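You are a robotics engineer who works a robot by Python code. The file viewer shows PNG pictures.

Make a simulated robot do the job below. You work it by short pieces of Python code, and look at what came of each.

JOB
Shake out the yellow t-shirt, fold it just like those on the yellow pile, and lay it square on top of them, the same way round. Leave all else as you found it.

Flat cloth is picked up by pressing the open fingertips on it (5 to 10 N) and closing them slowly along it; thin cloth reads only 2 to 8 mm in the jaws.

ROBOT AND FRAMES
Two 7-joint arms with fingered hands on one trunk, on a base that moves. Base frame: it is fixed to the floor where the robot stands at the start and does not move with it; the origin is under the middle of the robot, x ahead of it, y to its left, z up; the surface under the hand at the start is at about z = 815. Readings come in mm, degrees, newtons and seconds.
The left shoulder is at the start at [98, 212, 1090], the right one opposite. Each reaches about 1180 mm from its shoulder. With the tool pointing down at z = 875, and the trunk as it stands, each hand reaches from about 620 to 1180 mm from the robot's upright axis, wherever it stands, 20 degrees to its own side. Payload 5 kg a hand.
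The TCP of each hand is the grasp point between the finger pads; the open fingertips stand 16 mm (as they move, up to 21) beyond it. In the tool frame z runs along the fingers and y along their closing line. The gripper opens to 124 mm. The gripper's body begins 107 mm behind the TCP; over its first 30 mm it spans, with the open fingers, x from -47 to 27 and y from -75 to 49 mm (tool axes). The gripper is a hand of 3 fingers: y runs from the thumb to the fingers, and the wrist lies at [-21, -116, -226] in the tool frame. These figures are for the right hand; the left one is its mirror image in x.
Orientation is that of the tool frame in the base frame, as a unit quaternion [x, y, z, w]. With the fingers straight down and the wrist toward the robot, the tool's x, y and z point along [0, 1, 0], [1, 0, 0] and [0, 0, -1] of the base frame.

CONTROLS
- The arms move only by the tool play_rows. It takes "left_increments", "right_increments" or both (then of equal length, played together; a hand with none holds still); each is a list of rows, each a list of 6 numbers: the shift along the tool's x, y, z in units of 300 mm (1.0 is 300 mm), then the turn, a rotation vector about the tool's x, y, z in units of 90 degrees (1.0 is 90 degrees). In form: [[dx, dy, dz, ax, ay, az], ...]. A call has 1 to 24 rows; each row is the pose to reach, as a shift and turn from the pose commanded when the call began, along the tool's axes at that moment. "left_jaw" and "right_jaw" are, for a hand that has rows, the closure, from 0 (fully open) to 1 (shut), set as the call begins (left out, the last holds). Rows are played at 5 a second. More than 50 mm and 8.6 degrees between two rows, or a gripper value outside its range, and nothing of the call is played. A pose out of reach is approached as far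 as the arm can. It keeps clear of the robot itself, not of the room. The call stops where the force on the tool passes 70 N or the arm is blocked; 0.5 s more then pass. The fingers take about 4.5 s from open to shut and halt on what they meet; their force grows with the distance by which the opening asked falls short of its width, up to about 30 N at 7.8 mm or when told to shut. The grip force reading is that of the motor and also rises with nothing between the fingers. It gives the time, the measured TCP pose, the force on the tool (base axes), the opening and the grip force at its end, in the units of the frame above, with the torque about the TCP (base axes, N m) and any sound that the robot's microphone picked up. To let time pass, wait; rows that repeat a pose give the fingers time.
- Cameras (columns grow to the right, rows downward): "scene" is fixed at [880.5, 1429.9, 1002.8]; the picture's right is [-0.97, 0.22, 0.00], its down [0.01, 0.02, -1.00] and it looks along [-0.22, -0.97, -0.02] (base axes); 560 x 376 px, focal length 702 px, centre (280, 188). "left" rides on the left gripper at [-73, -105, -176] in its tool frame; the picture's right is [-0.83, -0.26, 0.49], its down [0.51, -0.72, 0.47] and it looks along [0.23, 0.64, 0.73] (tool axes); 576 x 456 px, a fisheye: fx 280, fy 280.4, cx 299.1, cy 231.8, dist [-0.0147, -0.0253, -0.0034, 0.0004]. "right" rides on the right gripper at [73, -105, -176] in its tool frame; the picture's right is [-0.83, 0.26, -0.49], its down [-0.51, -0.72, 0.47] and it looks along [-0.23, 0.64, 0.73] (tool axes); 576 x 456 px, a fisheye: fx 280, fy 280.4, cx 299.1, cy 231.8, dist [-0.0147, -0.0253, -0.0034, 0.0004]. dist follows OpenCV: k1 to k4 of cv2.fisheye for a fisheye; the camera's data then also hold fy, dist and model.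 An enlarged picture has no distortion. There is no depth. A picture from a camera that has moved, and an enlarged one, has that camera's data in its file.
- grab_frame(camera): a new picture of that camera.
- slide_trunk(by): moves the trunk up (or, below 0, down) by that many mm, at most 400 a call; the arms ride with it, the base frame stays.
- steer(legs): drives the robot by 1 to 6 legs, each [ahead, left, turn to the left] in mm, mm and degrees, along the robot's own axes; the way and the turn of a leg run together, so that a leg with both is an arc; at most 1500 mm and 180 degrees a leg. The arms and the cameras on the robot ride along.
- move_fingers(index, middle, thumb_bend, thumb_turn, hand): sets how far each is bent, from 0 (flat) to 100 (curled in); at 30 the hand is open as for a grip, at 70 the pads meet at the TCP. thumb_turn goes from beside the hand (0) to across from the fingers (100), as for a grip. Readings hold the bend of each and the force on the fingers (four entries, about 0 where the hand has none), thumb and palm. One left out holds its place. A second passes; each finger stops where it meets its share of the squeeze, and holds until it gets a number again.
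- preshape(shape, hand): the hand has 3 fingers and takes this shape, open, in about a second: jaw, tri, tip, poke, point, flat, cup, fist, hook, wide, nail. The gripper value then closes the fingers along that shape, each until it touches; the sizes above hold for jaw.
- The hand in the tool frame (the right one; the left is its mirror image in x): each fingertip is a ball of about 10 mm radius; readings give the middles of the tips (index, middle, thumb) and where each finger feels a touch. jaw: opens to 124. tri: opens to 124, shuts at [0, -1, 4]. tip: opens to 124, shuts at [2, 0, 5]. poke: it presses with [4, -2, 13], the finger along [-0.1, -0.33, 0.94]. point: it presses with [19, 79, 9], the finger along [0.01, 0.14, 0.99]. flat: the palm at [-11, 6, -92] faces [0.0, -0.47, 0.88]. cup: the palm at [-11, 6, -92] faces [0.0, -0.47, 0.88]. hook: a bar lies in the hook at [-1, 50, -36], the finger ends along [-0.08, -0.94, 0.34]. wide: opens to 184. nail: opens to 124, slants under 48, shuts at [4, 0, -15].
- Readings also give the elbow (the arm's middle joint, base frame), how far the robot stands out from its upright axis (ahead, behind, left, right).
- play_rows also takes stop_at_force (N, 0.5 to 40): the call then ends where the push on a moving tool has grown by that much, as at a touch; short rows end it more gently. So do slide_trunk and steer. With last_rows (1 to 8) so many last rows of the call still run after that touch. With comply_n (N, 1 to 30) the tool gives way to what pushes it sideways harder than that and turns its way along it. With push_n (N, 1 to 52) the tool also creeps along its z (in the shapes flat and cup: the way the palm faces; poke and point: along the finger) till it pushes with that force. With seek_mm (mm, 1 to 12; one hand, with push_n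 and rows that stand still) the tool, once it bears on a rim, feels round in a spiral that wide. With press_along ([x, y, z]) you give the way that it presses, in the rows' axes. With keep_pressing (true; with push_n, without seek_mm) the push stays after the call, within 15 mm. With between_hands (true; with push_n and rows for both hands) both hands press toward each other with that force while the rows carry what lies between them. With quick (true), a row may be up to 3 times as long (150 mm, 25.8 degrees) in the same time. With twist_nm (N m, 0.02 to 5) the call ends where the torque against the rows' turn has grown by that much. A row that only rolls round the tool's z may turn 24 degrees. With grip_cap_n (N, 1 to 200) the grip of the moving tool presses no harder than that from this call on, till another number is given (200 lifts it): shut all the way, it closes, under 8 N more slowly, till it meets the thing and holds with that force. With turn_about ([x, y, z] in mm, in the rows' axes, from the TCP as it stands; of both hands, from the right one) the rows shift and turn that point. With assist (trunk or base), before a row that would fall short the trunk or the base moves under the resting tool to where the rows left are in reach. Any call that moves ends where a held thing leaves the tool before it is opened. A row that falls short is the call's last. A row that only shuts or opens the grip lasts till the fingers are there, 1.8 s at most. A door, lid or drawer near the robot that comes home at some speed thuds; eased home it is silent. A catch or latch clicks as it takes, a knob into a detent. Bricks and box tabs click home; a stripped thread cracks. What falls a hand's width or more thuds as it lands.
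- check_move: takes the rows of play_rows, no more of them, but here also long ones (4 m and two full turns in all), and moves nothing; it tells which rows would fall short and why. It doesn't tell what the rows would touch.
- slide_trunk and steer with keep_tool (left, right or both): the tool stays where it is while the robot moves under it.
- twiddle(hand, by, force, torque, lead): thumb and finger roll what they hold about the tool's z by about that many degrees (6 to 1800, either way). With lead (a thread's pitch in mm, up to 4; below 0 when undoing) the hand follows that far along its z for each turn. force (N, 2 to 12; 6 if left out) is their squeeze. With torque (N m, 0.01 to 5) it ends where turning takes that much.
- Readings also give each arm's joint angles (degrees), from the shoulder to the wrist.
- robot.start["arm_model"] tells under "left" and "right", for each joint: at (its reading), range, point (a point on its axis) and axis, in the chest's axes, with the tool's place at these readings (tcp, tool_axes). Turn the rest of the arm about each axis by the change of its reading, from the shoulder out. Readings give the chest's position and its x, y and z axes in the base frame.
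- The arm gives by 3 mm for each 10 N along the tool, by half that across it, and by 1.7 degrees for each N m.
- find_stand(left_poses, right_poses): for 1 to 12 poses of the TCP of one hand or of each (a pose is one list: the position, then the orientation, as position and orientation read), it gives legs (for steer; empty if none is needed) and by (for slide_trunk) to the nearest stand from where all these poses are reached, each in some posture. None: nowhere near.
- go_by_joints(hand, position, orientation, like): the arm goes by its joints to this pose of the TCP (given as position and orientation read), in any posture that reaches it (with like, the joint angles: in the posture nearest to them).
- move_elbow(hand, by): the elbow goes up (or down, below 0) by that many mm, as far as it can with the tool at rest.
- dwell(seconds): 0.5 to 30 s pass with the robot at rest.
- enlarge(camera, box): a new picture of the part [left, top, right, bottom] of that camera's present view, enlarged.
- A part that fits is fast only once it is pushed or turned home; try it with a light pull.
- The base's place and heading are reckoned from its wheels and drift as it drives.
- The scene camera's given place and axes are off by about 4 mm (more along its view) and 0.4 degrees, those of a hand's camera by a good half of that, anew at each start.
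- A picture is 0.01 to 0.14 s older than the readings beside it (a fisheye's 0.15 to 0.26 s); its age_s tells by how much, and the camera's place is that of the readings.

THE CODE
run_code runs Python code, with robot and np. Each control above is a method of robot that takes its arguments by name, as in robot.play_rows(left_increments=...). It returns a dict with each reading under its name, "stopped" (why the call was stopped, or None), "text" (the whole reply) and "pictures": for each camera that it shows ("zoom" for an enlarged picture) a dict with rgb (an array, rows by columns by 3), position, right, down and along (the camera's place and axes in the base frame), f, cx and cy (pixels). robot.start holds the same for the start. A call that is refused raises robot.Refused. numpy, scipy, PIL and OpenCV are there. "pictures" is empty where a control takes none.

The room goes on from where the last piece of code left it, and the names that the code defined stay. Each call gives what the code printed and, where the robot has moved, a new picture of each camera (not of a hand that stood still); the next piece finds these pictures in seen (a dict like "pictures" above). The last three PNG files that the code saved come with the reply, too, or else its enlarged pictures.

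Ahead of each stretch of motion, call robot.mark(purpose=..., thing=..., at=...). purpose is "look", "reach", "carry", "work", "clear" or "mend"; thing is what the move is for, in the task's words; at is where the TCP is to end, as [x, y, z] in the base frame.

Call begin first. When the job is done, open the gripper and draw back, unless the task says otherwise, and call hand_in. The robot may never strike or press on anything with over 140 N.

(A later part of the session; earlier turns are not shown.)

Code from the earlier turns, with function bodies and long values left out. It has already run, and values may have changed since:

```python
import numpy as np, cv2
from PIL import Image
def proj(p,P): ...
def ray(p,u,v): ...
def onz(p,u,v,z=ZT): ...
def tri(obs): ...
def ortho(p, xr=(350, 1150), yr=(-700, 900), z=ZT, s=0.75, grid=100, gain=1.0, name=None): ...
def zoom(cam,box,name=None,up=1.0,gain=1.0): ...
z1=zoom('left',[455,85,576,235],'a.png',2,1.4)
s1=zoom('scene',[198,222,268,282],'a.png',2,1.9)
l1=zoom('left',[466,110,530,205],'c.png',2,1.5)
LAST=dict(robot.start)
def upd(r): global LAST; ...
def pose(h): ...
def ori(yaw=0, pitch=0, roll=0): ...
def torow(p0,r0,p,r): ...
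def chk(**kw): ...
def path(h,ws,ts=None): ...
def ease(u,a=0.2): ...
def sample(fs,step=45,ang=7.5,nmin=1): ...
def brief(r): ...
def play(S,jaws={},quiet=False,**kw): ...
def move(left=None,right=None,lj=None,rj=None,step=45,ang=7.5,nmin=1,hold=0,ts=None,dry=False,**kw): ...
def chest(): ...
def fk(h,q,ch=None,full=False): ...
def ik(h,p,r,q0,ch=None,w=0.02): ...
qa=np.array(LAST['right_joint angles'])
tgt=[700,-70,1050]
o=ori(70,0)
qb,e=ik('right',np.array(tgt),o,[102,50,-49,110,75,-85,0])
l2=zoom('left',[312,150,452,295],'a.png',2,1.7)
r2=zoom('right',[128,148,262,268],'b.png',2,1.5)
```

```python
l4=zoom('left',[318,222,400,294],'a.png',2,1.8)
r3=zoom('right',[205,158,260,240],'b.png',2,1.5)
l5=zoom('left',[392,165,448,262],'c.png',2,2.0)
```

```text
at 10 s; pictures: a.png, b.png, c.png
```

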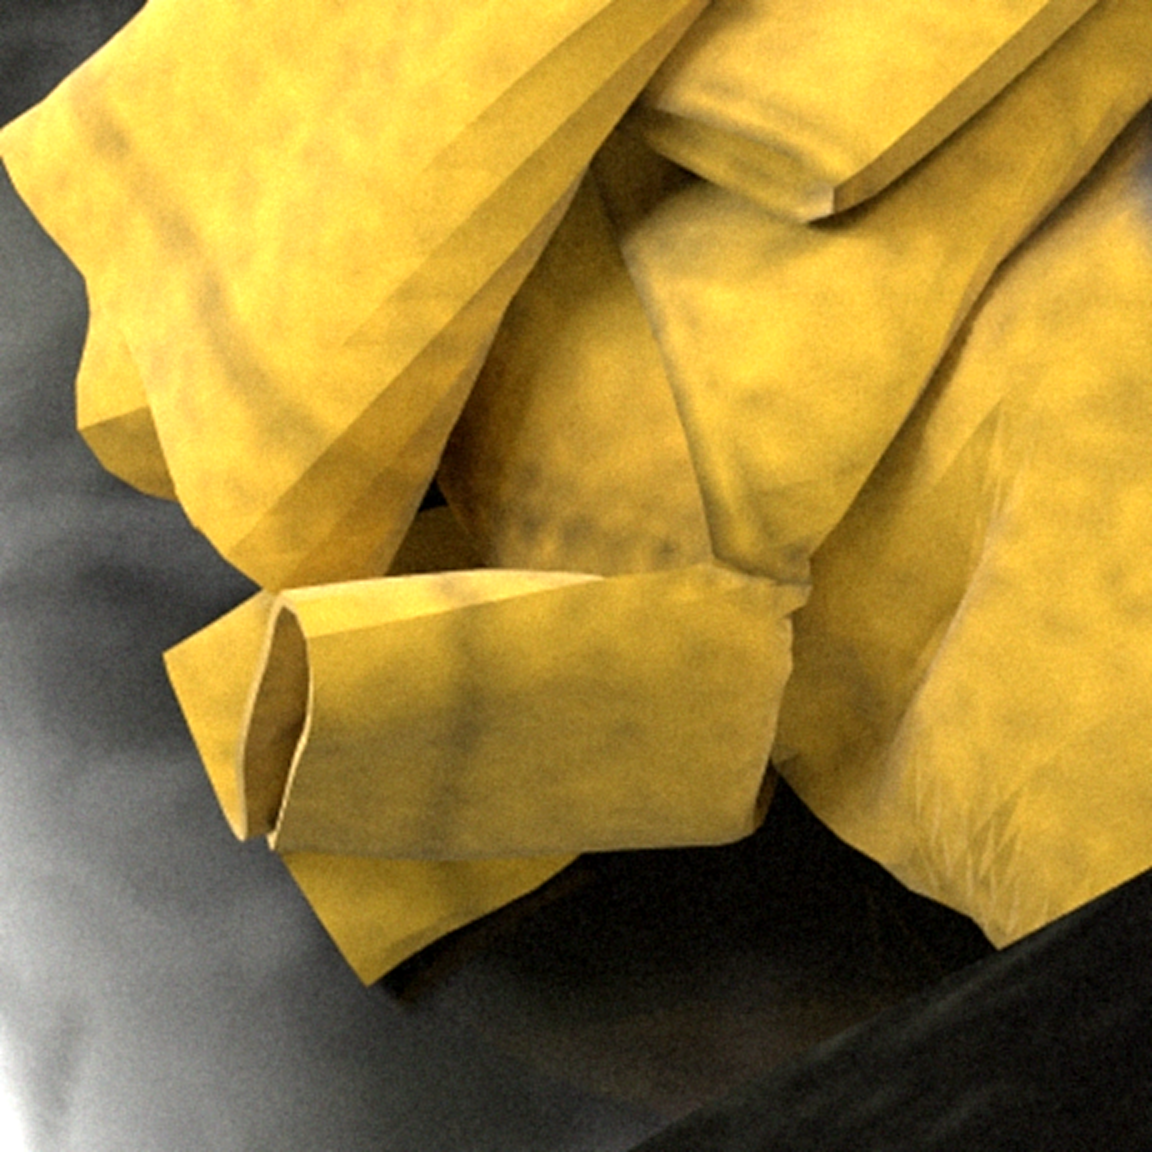

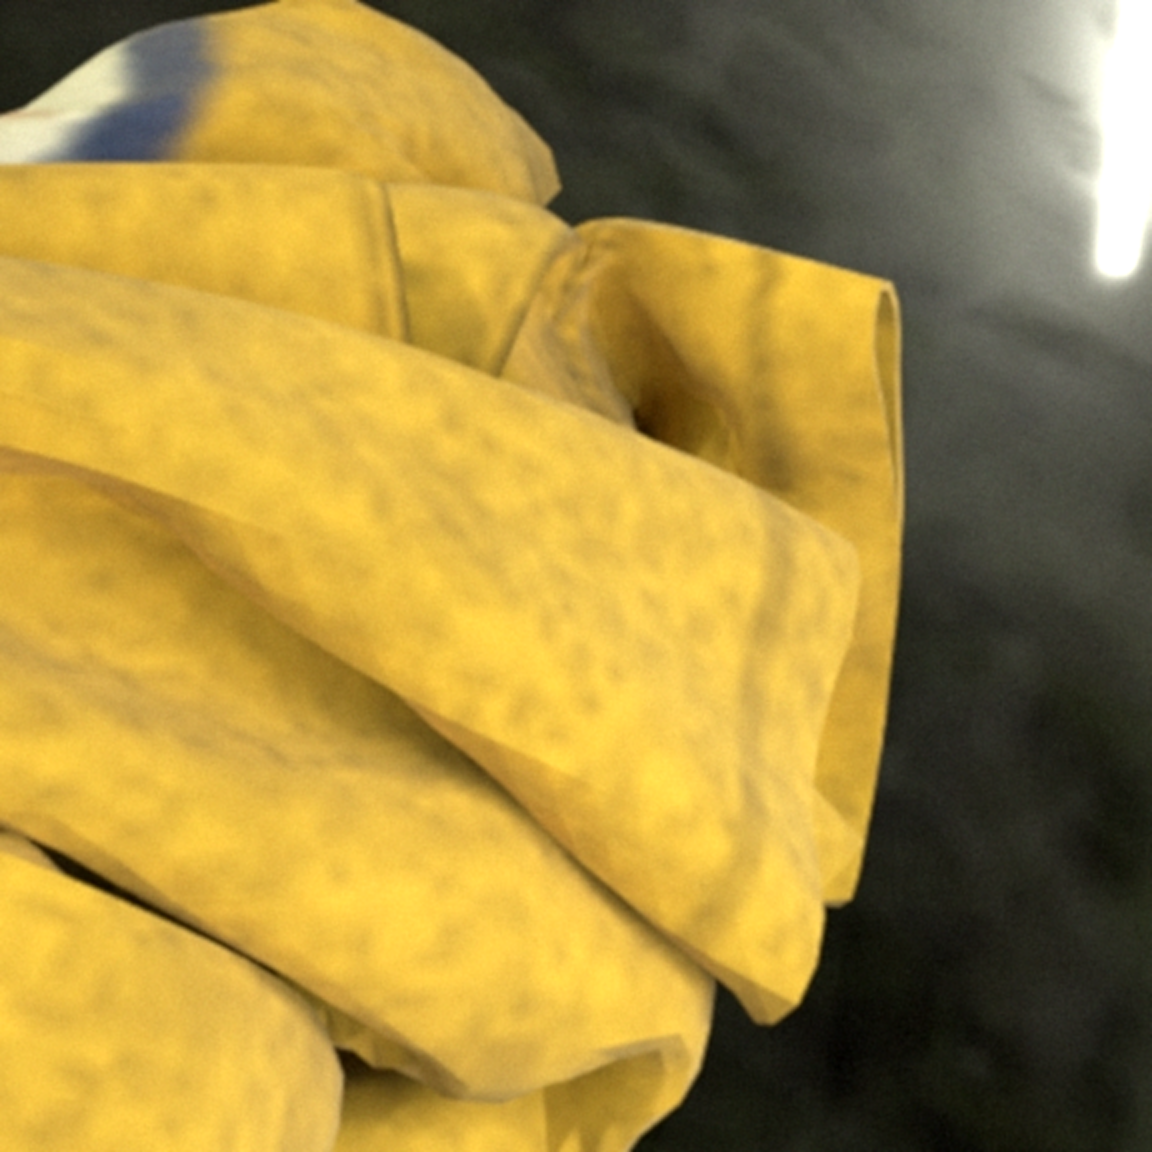

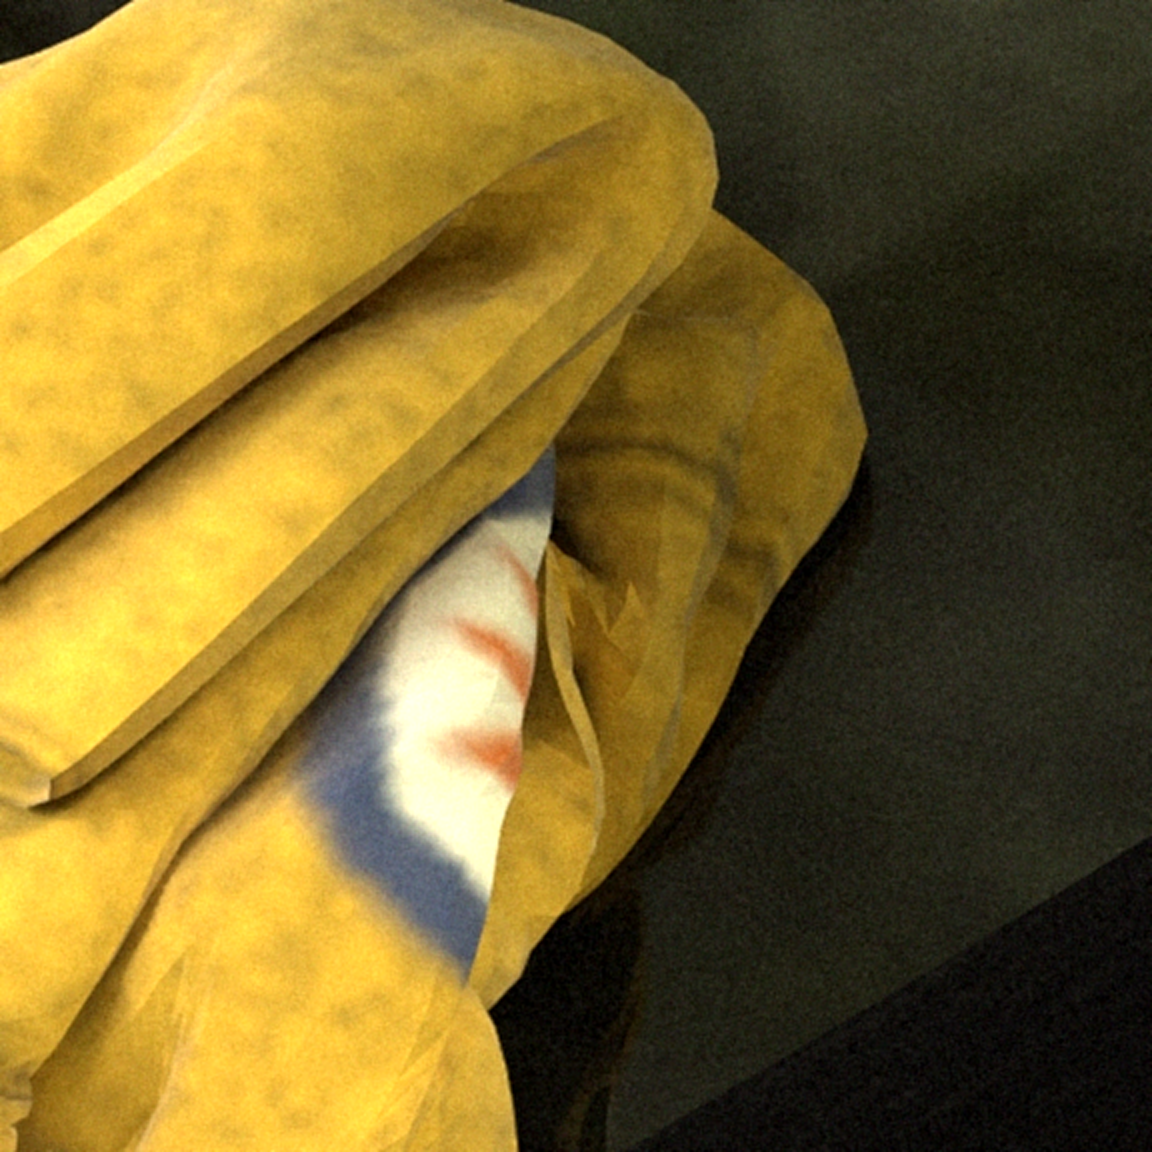

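```python
def T(*o):
    X,e=tri([(p,u/2,v/2) for p,u,v in o]); return np.round(X,1),np.round(e,1)
print('sleeve tip',T((l4,285,598),(r3,888,283)),T((l4,285,598),(r3,888,283),(s1,398,87),(l1,275,290)))
print('corner',T((l4,833,192),(r3,378,178)),T((l4,833,192),(l1,672,436)),T((l4,833,192),(r3,378,178),(l1,672,436),(s1,805,72)))
print('corner low',T((l4,812,220),(l1,690,478)))
print('armpit',T((l4,808,583),(l1,368,578)),T((l4,808,583),(r3,575,228)))
print('top hem',T((l4,3,158),(r3,795,1010)),T((l4,235,555),(r3,855,555)),T((l4,235,555),(l1,370,296)))
for n,(u,v) in dict(e1=(650,112),seam=(1050,5),under=(800,330),under2=(900,230)).items(): print(n,np.round(onz(l4,u/2,v/2,897)),np.round(onz(l4,u/2,v/2,880)))
ortho(l2,xr=(520,760),yr=(50,290),z=895,s=4,grid=20,name='a.png',gain=1.6)
ortho(r2,xr=(520,760),yr=(50,290),z=895,s=4,grid=20,name='b.png',gain=1.5)
ortho(z1,xr=(520,760),yr=(50,290),z=895,s=4,grid=20,name='c.png',gain=1.5)
```

```text
sleeve tip (array([709.3, 183.5, 893.9]), array([0.7, 0.7])) (array([708. , 186. , 896.4]), array([0.7, 4. , 4.7, 3.6]))
corner (array([648. , 177.3, 889.7]), array([0., 0.])) (array([648.7, 181.9, 894.2]), array([1.4, 1.4])) (array([647.3, 179.7, 894.6]), array([1.2, 5.1, 3.8, 6.2]))
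corner low (array([650.6, 174.3, 880.4]), array([1.5, 1.5]))
armpit (array([670.1, 200.7, 871. ]), array([2., 2.])) (array([672.8, 197.8, 871. ]), array([3.1, 3.1]))
top hem (array([715. ,  94.8, 862.6]), array([0.3, 0.3])) (array([715.2, 160.2, 869.1]), array([1.2, 1.2])) (array([712.9, 168.3, 878.8]), array([1.1, 1.1]))
e1 [657. 164. 897.] [656. 152. 880.]
seam [624. 178. 897.] [621. 167. 880.]
under [658. 192. 897.] [657. 181. 880.]
under2 [646. 189. 897.] [645. 178. 880.]
at 10 s; pictures: a.png, b.png, c.png
```

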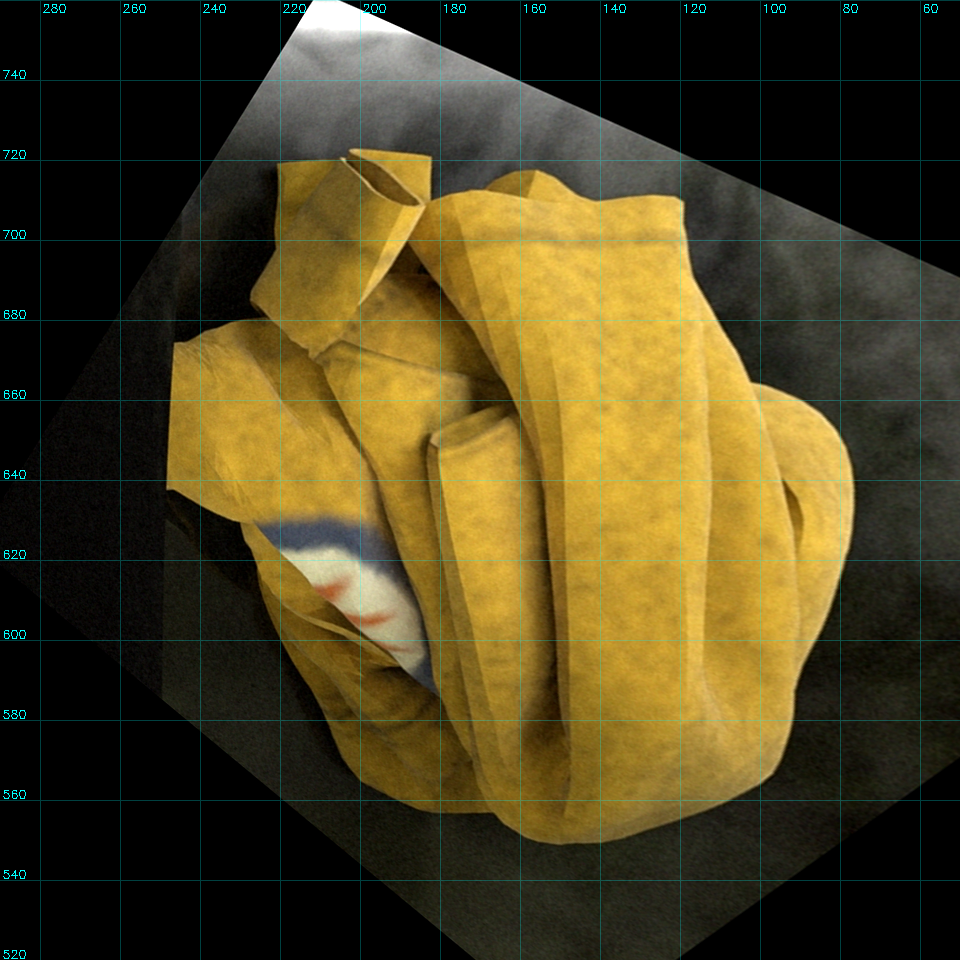

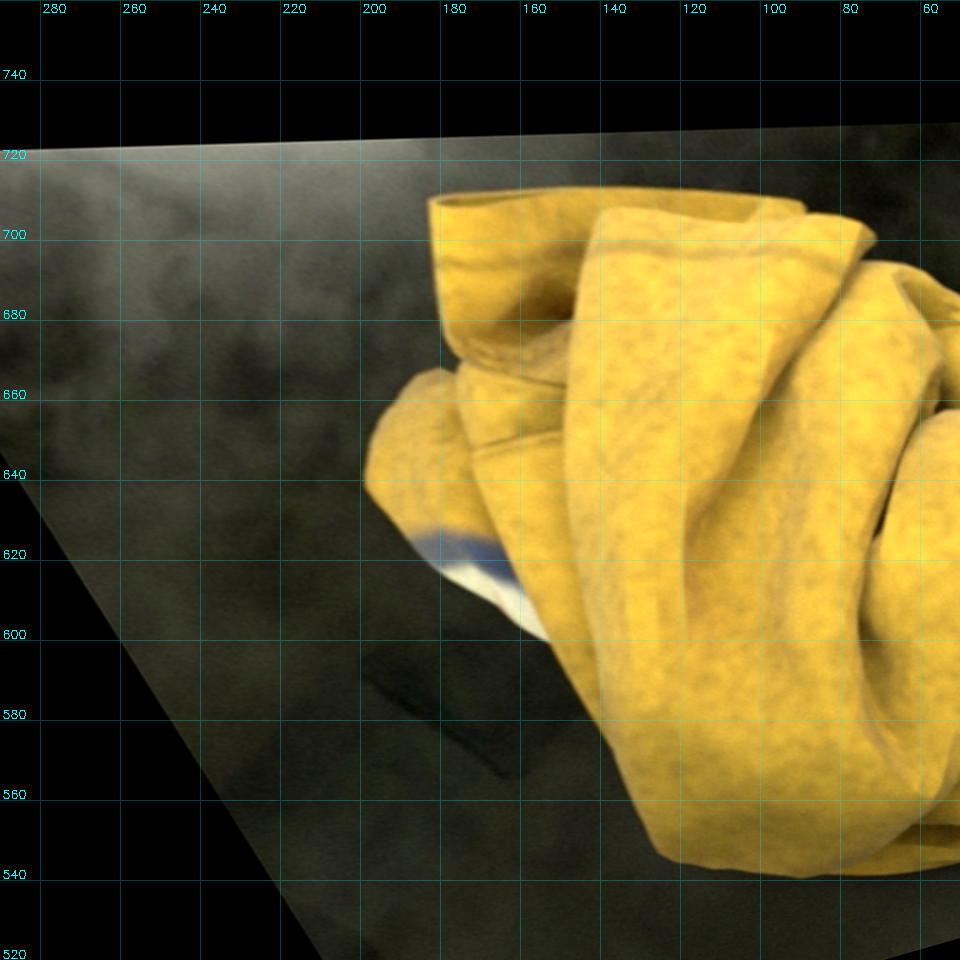

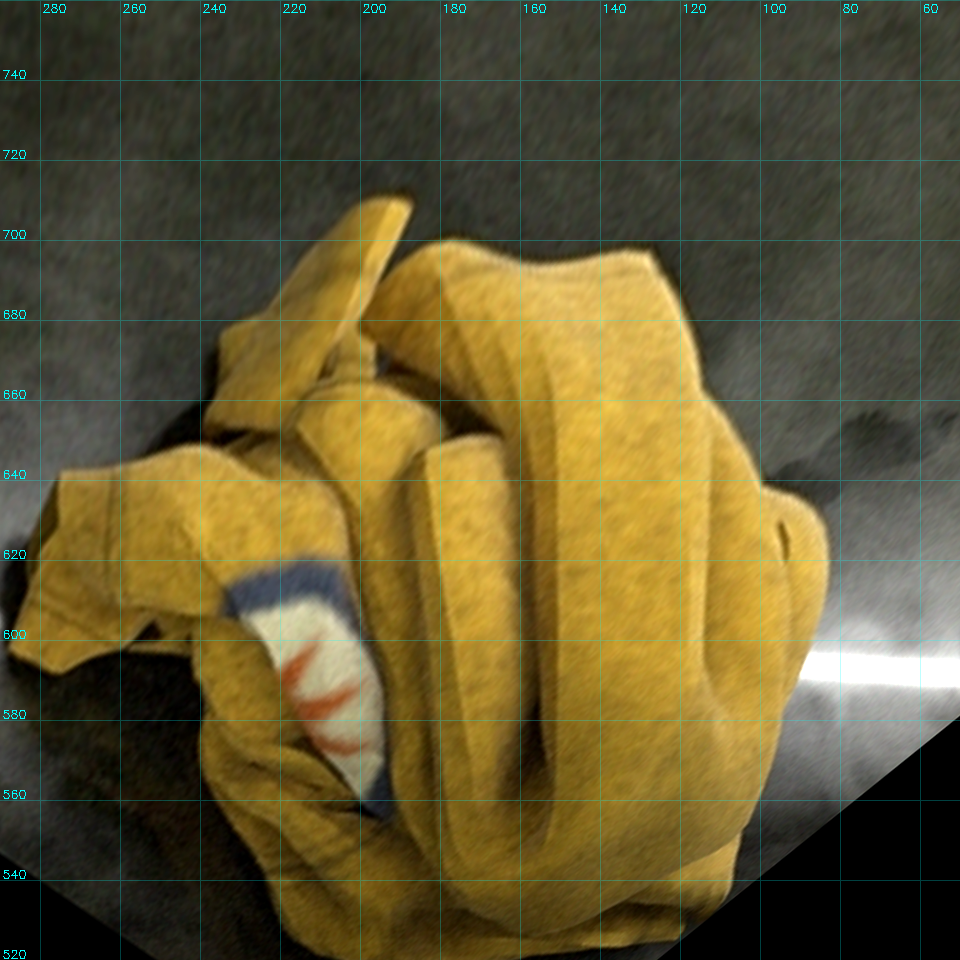

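```python
L=[([640,430,1040],ori(-60,10))]; Rr=[([650,110,990],ori(86,0)),([633,173,930],ori(88,0))]
move(L,Rr,dry=True)
robot.mark(purpose='reach',thing='yellow t-shirt (hem corner)',at=[633,173,892])
r=move(L,Rr,rj=0.84)
print(LAST['right_fingertips'])
```

```text
9 rows: every row is in reach
left fingertips at the last pose, as now bent (base frame): [[651.0, 396.0, 1041.0], [670.0, 407.0, 1041.0], [623.0, 460.0, 1030.0]]
right fingertips at the last pose, as now bent (base frame): [[625.0, 244.0, 925.0], [650.0, 244.0, 924.0], [630.0, 100.0, 927.0]]
t 12.7 stopped None
 left p[640.4, 428.4, 1040.9] F[-0.1, 0.1, 0.1] gap 49.0 grip 0.0 ff[0.0, 0.0, 0.1, 0.1, 0.1, 0.1] j[83, 78, -21, 104, 116, -79, -35] el[203, 677, 1038]
 right p[632.3, 171.8, 929.3] F[-0.2, -0.1, -0.2] gap 21.8 grip 0.0 ff[0.0, 0.0, 0.0, 0.1, 0.0, 0.0] j[113, 20, -67, 105, 87, -75, -7] el[550, -346, 1000] 
 [-3.2, -0.6, 0.2] [82.5, -0.4, 1101.1] ["left joints allow a turn about the tool's z of: [120.0, -120.0]", "right joints allow a turn about the tool's z of: [200.0, -160.0]"]
[[8.0, 17.6, 5.0], [-15.1, 19.1, 5.4], [-0.1, -19.8, 3.0]]
at 13 s; pictures: scene, right, left
```

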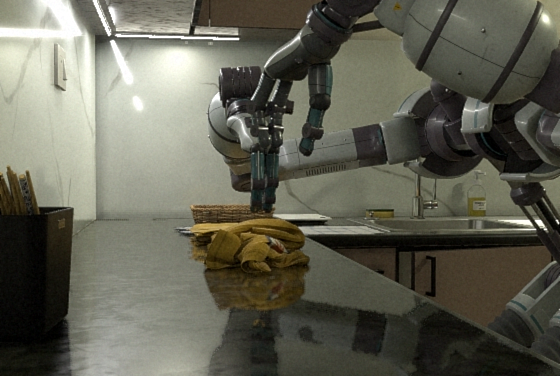

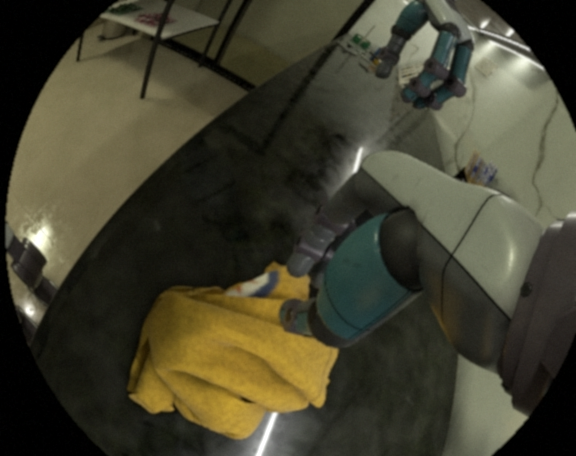

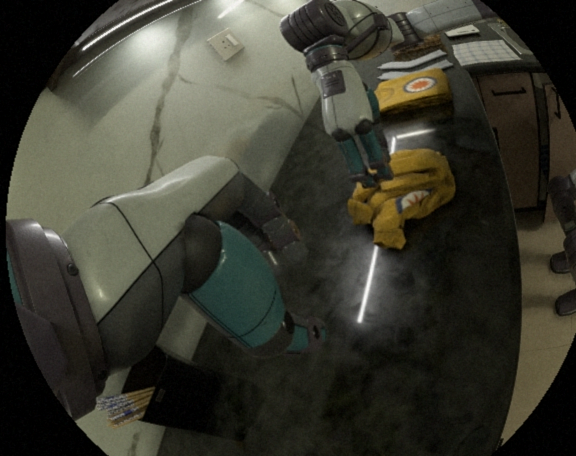

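```python
def tips(h,dp=(0,0,0)):
    p,r=pose(h); return p+np.array(dp)+r.apply(np.array(LAST[h+'_fingertips']))
def marks(z,pts,name,up=2,gain=1.5,rad=10,cols=None):
    im=cv2.resize(np.clip(z['rgb'].astype(float)*gain,0,255).astype(np.uint8),None,fx=up,fy=up,interpolation=cv2.INTER_CUBIC)
    for i,P in enumerate(pts):
        u,v=proj(z,P)*up; rr=max(2,int(rad*z['f']*up/abs((P-z['position'])@z['along'])))
        cv2.circle(im,(int(u),int(v)),rr,(cols[i] if cols else (255,0,0)),1); cv2.circle(im,(int(u),int(v)),2,(cols[i] if cols else (255,0,0)),-1)
    Image.fromarray(im).save(name)
r4=zoom('right',[230,230,345,345]); l6=zoom('left',[345,150,420,225]); s3=zoom('scene',[225,195,305,255])
pts=list(tips('right'))+list(tips('right',(0,0,-37)))
cols=[(255,0,0)]*3+[(0,0,255)]*3
marks(r4,pts,'a.png',cols=cols);marks(l6,pts,'b.png',cols=cols,gain=1.8);marks(s3,pts,'c.png',cols=cols,gain=1.8)
```

```text
at 13 s; pictures: a.png, b.png, c.png
```

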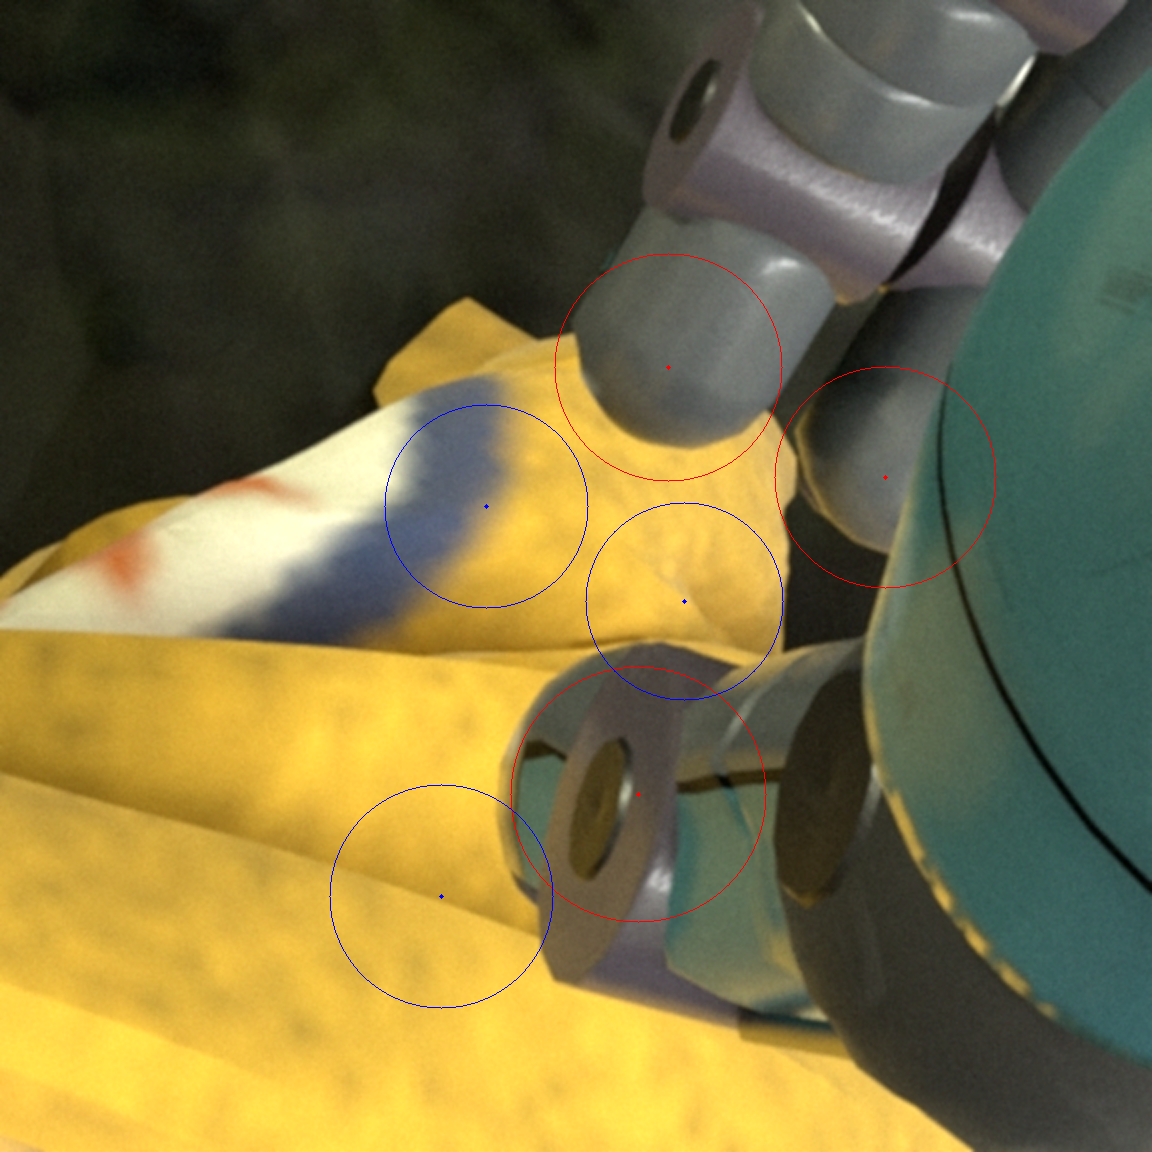

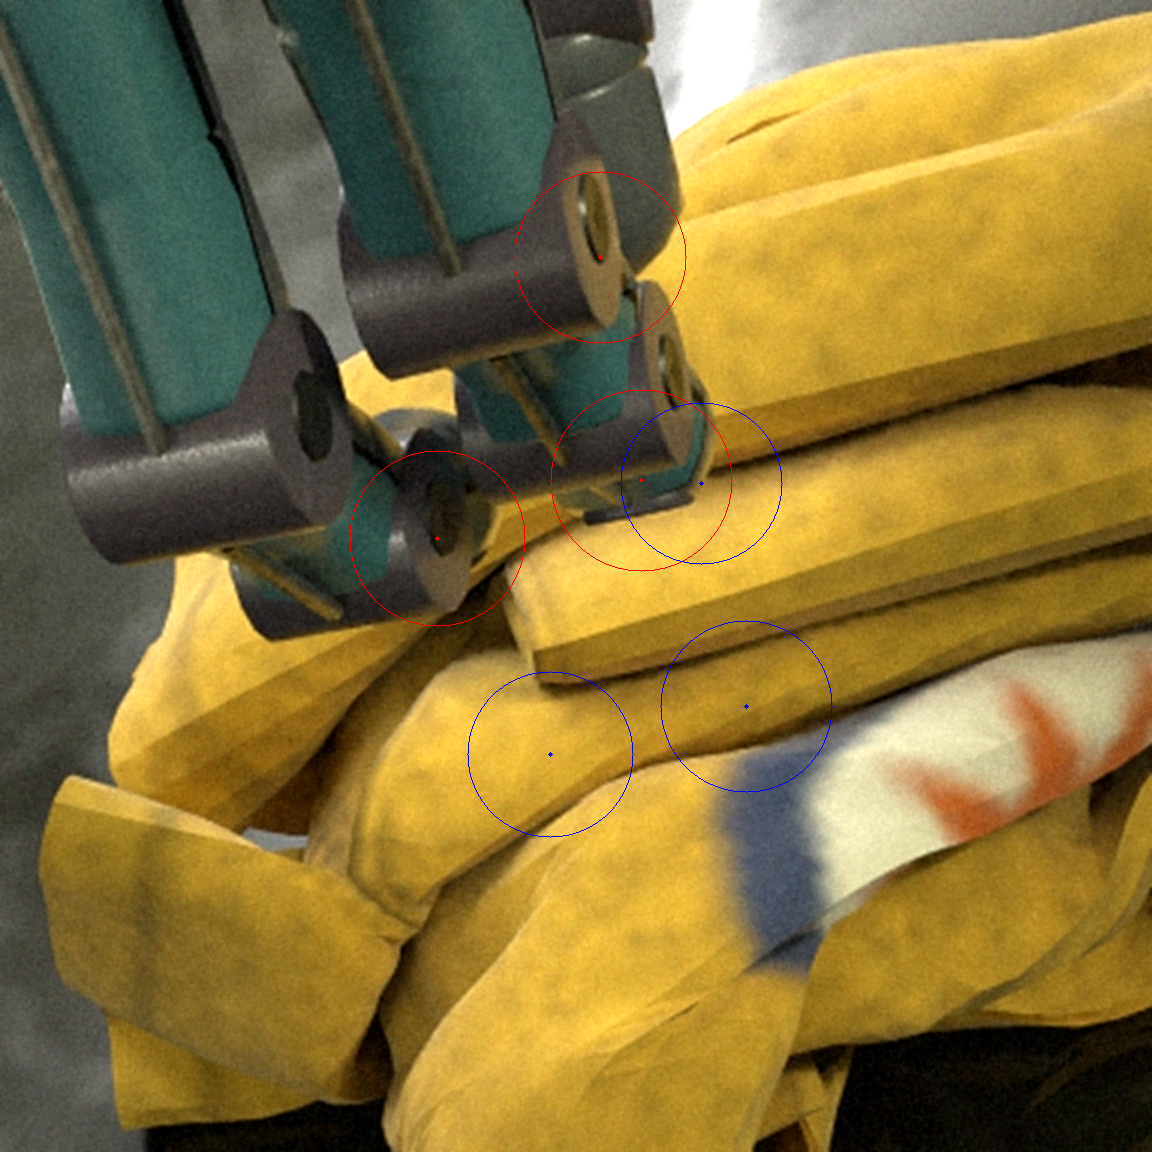

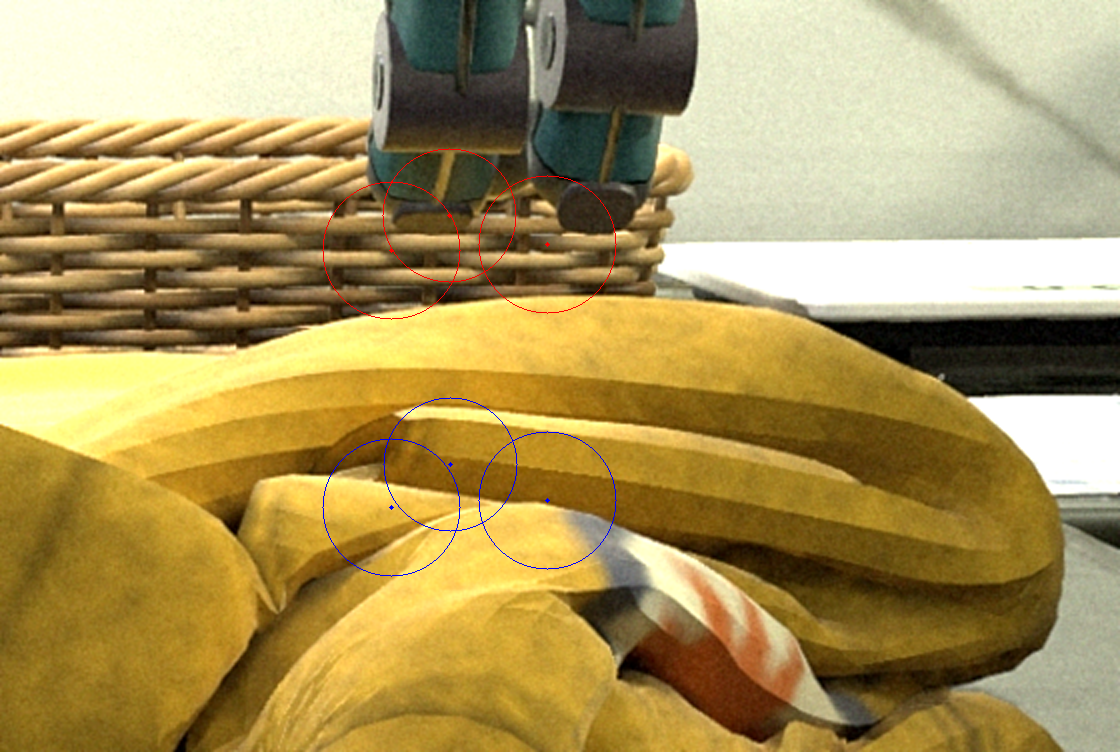

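```python
o=ori(88,0)
move(right=[([633,174,891],o)],step=15,quiet=True)
r=move(right=[([633,173,890],o)],rj=1.0,nmin=3,hold=3)
print(LAST['right_fingertips'])
robot.mark(purpose='work',thing='yellow t-shirt (lift to shake out)',at=[625,170,960])
r=move(right=[([625,172,960],o)],step=20)
r4=zoom('right',[230,230,345,345],'a.png',1.5,1.4); l6=zoom('left',[335,130,460,255],'b.png',1.5,1.7); s3=zoom('scene',[195,175,325,280],'c.png',2,1.7)
```

```text
t 16.6 stopped None
 left p[640.3, 428.8, 1040.8] F[-0.2, 0.0, 0.3] gap 49.0 grip 0.0 ff[0.1, 0.0, 0.0, 0.0, 0.0, 0.0] j[83, 78, -21, 104, 116, -79, -35] el[202, 677, 1040]
 right p[633.1, 172.8, 890.1] F[0.1, -0.1, -0.3] gap 0.0 grip 29.9 ff[0.1, 0.1, 0.0, 0.1, 0.0, 0.1] j[110, 21, -68, 106, 84, -72, -8] el[543, -352, 979] 
 [-3.2, -0.5, 0.2] [81.8, -0.1, 1103.0] ["right joints allow a turn about the tool's z of: [170.0, -170.0]"]
[[7.6, 7.5, 5.0], [-15.5, 0.6, 4.1], [-0.8, -2.9, 2.5]]
t 18.3 stopped None
 left p[640.4, 428.8, 1040.9] F[-0.2, 0.1, 0.0] gap 49.0 grip 0.0 ff[0.1, 0.0, 0.0, 0.0, 0.1, 0.0] j[83, 78, -21, 104, 116, -79, -35] el[203, 677, 1038]
 right p[624.8, 171.2, 960.2] F[0.1, -0.2, -0.4] gap 0.0 grip 3.0 ff[0.1, 0.0, 0.0, 0.0, 0.1, 0.1] j[116, 20, -66, 106, 89, -76, -5] el[554, -346, 1020] 
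 [-3.2, -0.5, 0.2] [82.3, -0.0, 1101.0] ["right joints allow a turn about the tool's z of: [190.0, -160.0]"]
at 19 s; pictures: scene, right, a.png, b.png, c.png
```

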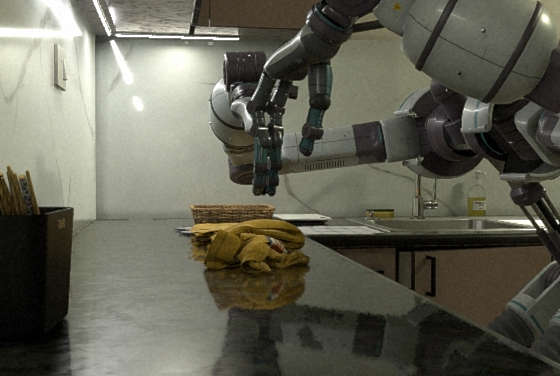

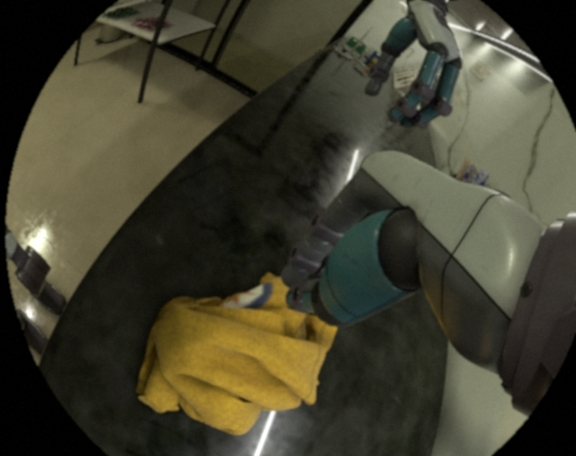

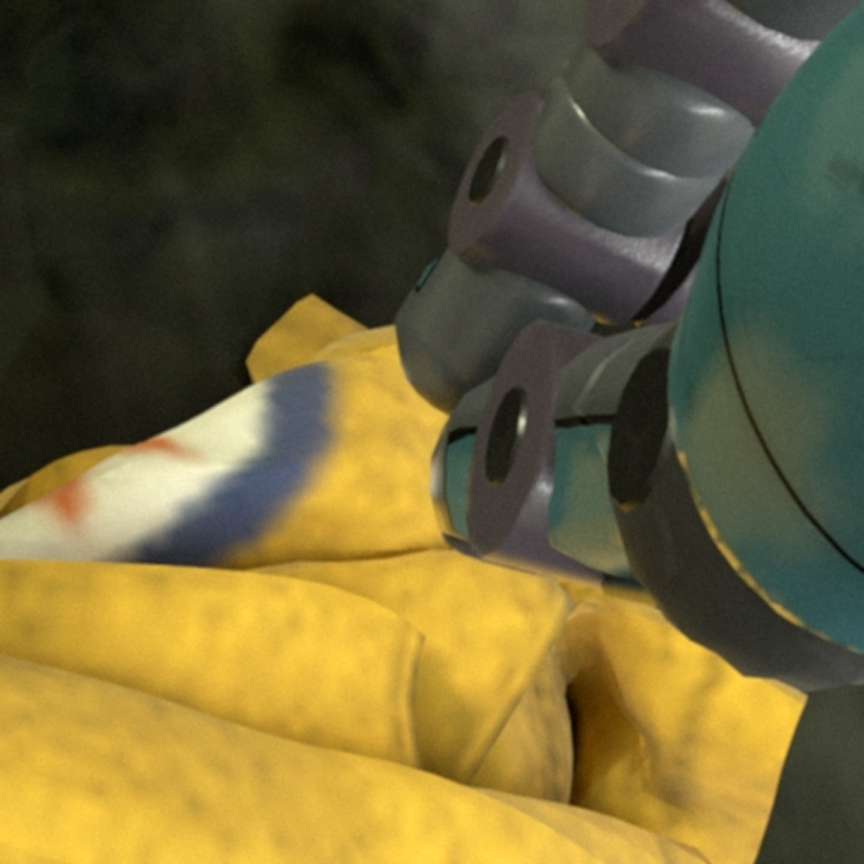

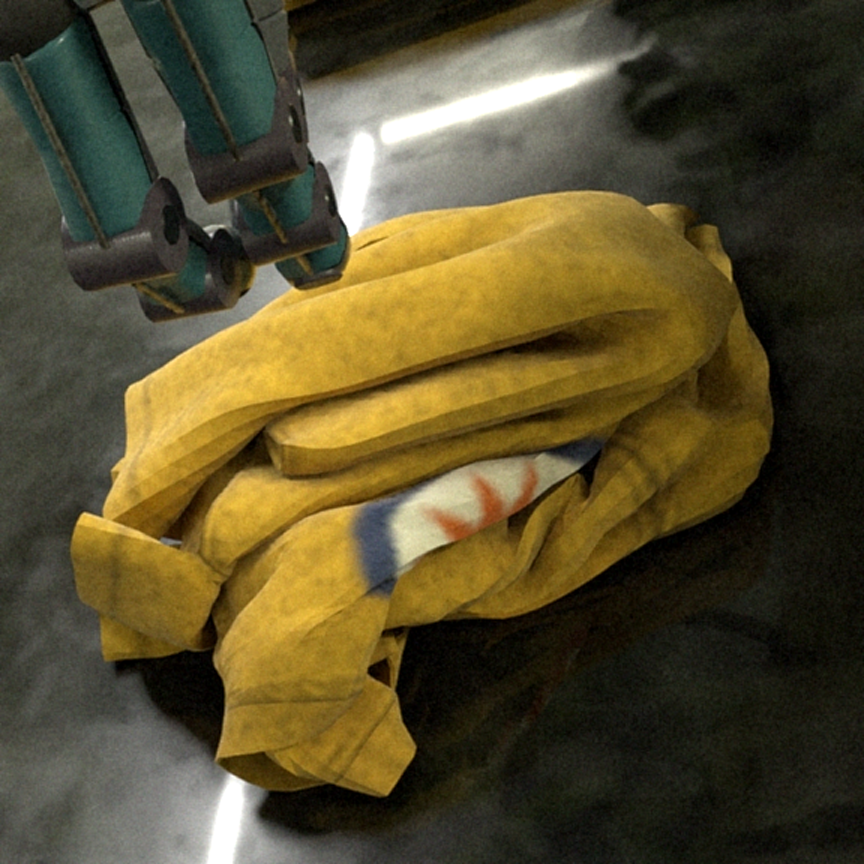

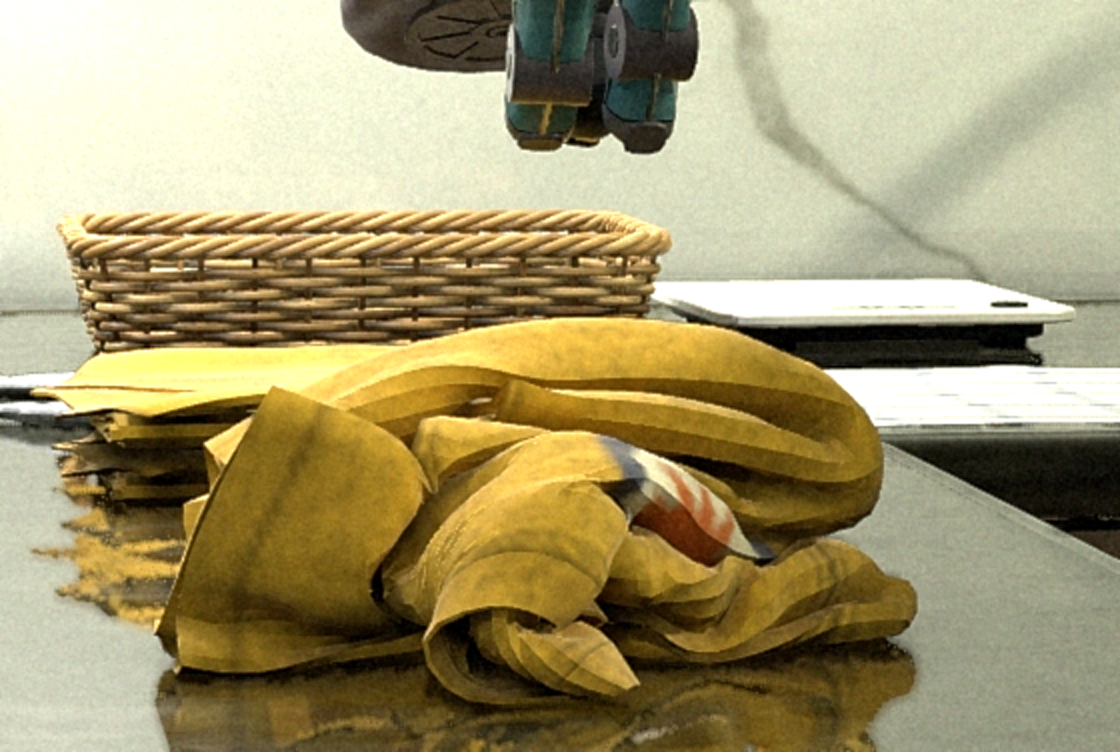

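```python
def T15(*o):
    X,e=tri([(p,u/k,v/k) for p,u,v,k in o]); return np.round(X,1),np.round(e,1)
print(T15((r4,415,630,1.5),(l6,283,445,1.5)), T15((r4,415,630,1.5),(l6,283,445,1.5),(s3,515,380,2)))
print('armpit',T15((r4,570,595,1.5),(l6,222,580,1.5)))
for pit in (-25,-35,-45):
    print(pit,chk(right=[([636,200,930],ori(88,pit)),([638,168,882],ori(88,pit))]))
    print(np.round(ik('right',np.array([638,168,882]),ori(88,pit),LAST['right_joint angles'])[0]))
l7=zoom('left',[352,168,412,222],'b.png',2,1.8)
ortho(r4,xr=(580,720),yr=(110,250),z=888,s=6,grid=20,name='a.png',gain=1.4)
ortho(l6,xr=(580,720),yr=(110,250),z=888,s=6,grid=20,name='c.png',gain=1.7)
```

```text
(array([646. , 172.9, 891.7]), array([1.7, 1.7])) (array([643.3, 173.7, 896.3]), array([2.9, 4. , 3.5]))
armpit (array([674.9, 198. , 868. ]), array([2.4, 2.4]))
-25 every row is in reach
right fingertips at the last pose, as now bent (base frame): [[628.0, 173.0, 873.0], [653.0, 171.0, 875.0], [639.0, 161.0, 882.0]]
[122.  11. -79.  95.  87. -88.  -4.]
-35 every row is in reach
right fingertips at the last pose, as now bent (base frame): [[628.0, 171.0, 873.0], [653.0, 169.0, 875.0], [639.0, 161.0, 883.0]]
[123.   6. -81.  90.  87. -96.  -4.]
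-45 every row is in reach
right fingertips at the last pose, as now bent (base frame): [[628.0, 170.0, 872.0], [653.0, 168.0, 875.0], [639.0, 162.0, 884.0]]
[ 125.    1.  -85.   85.   88. -103.   -4.]
at 19 s; pictures: scene, b.png, a.png, c.png
```

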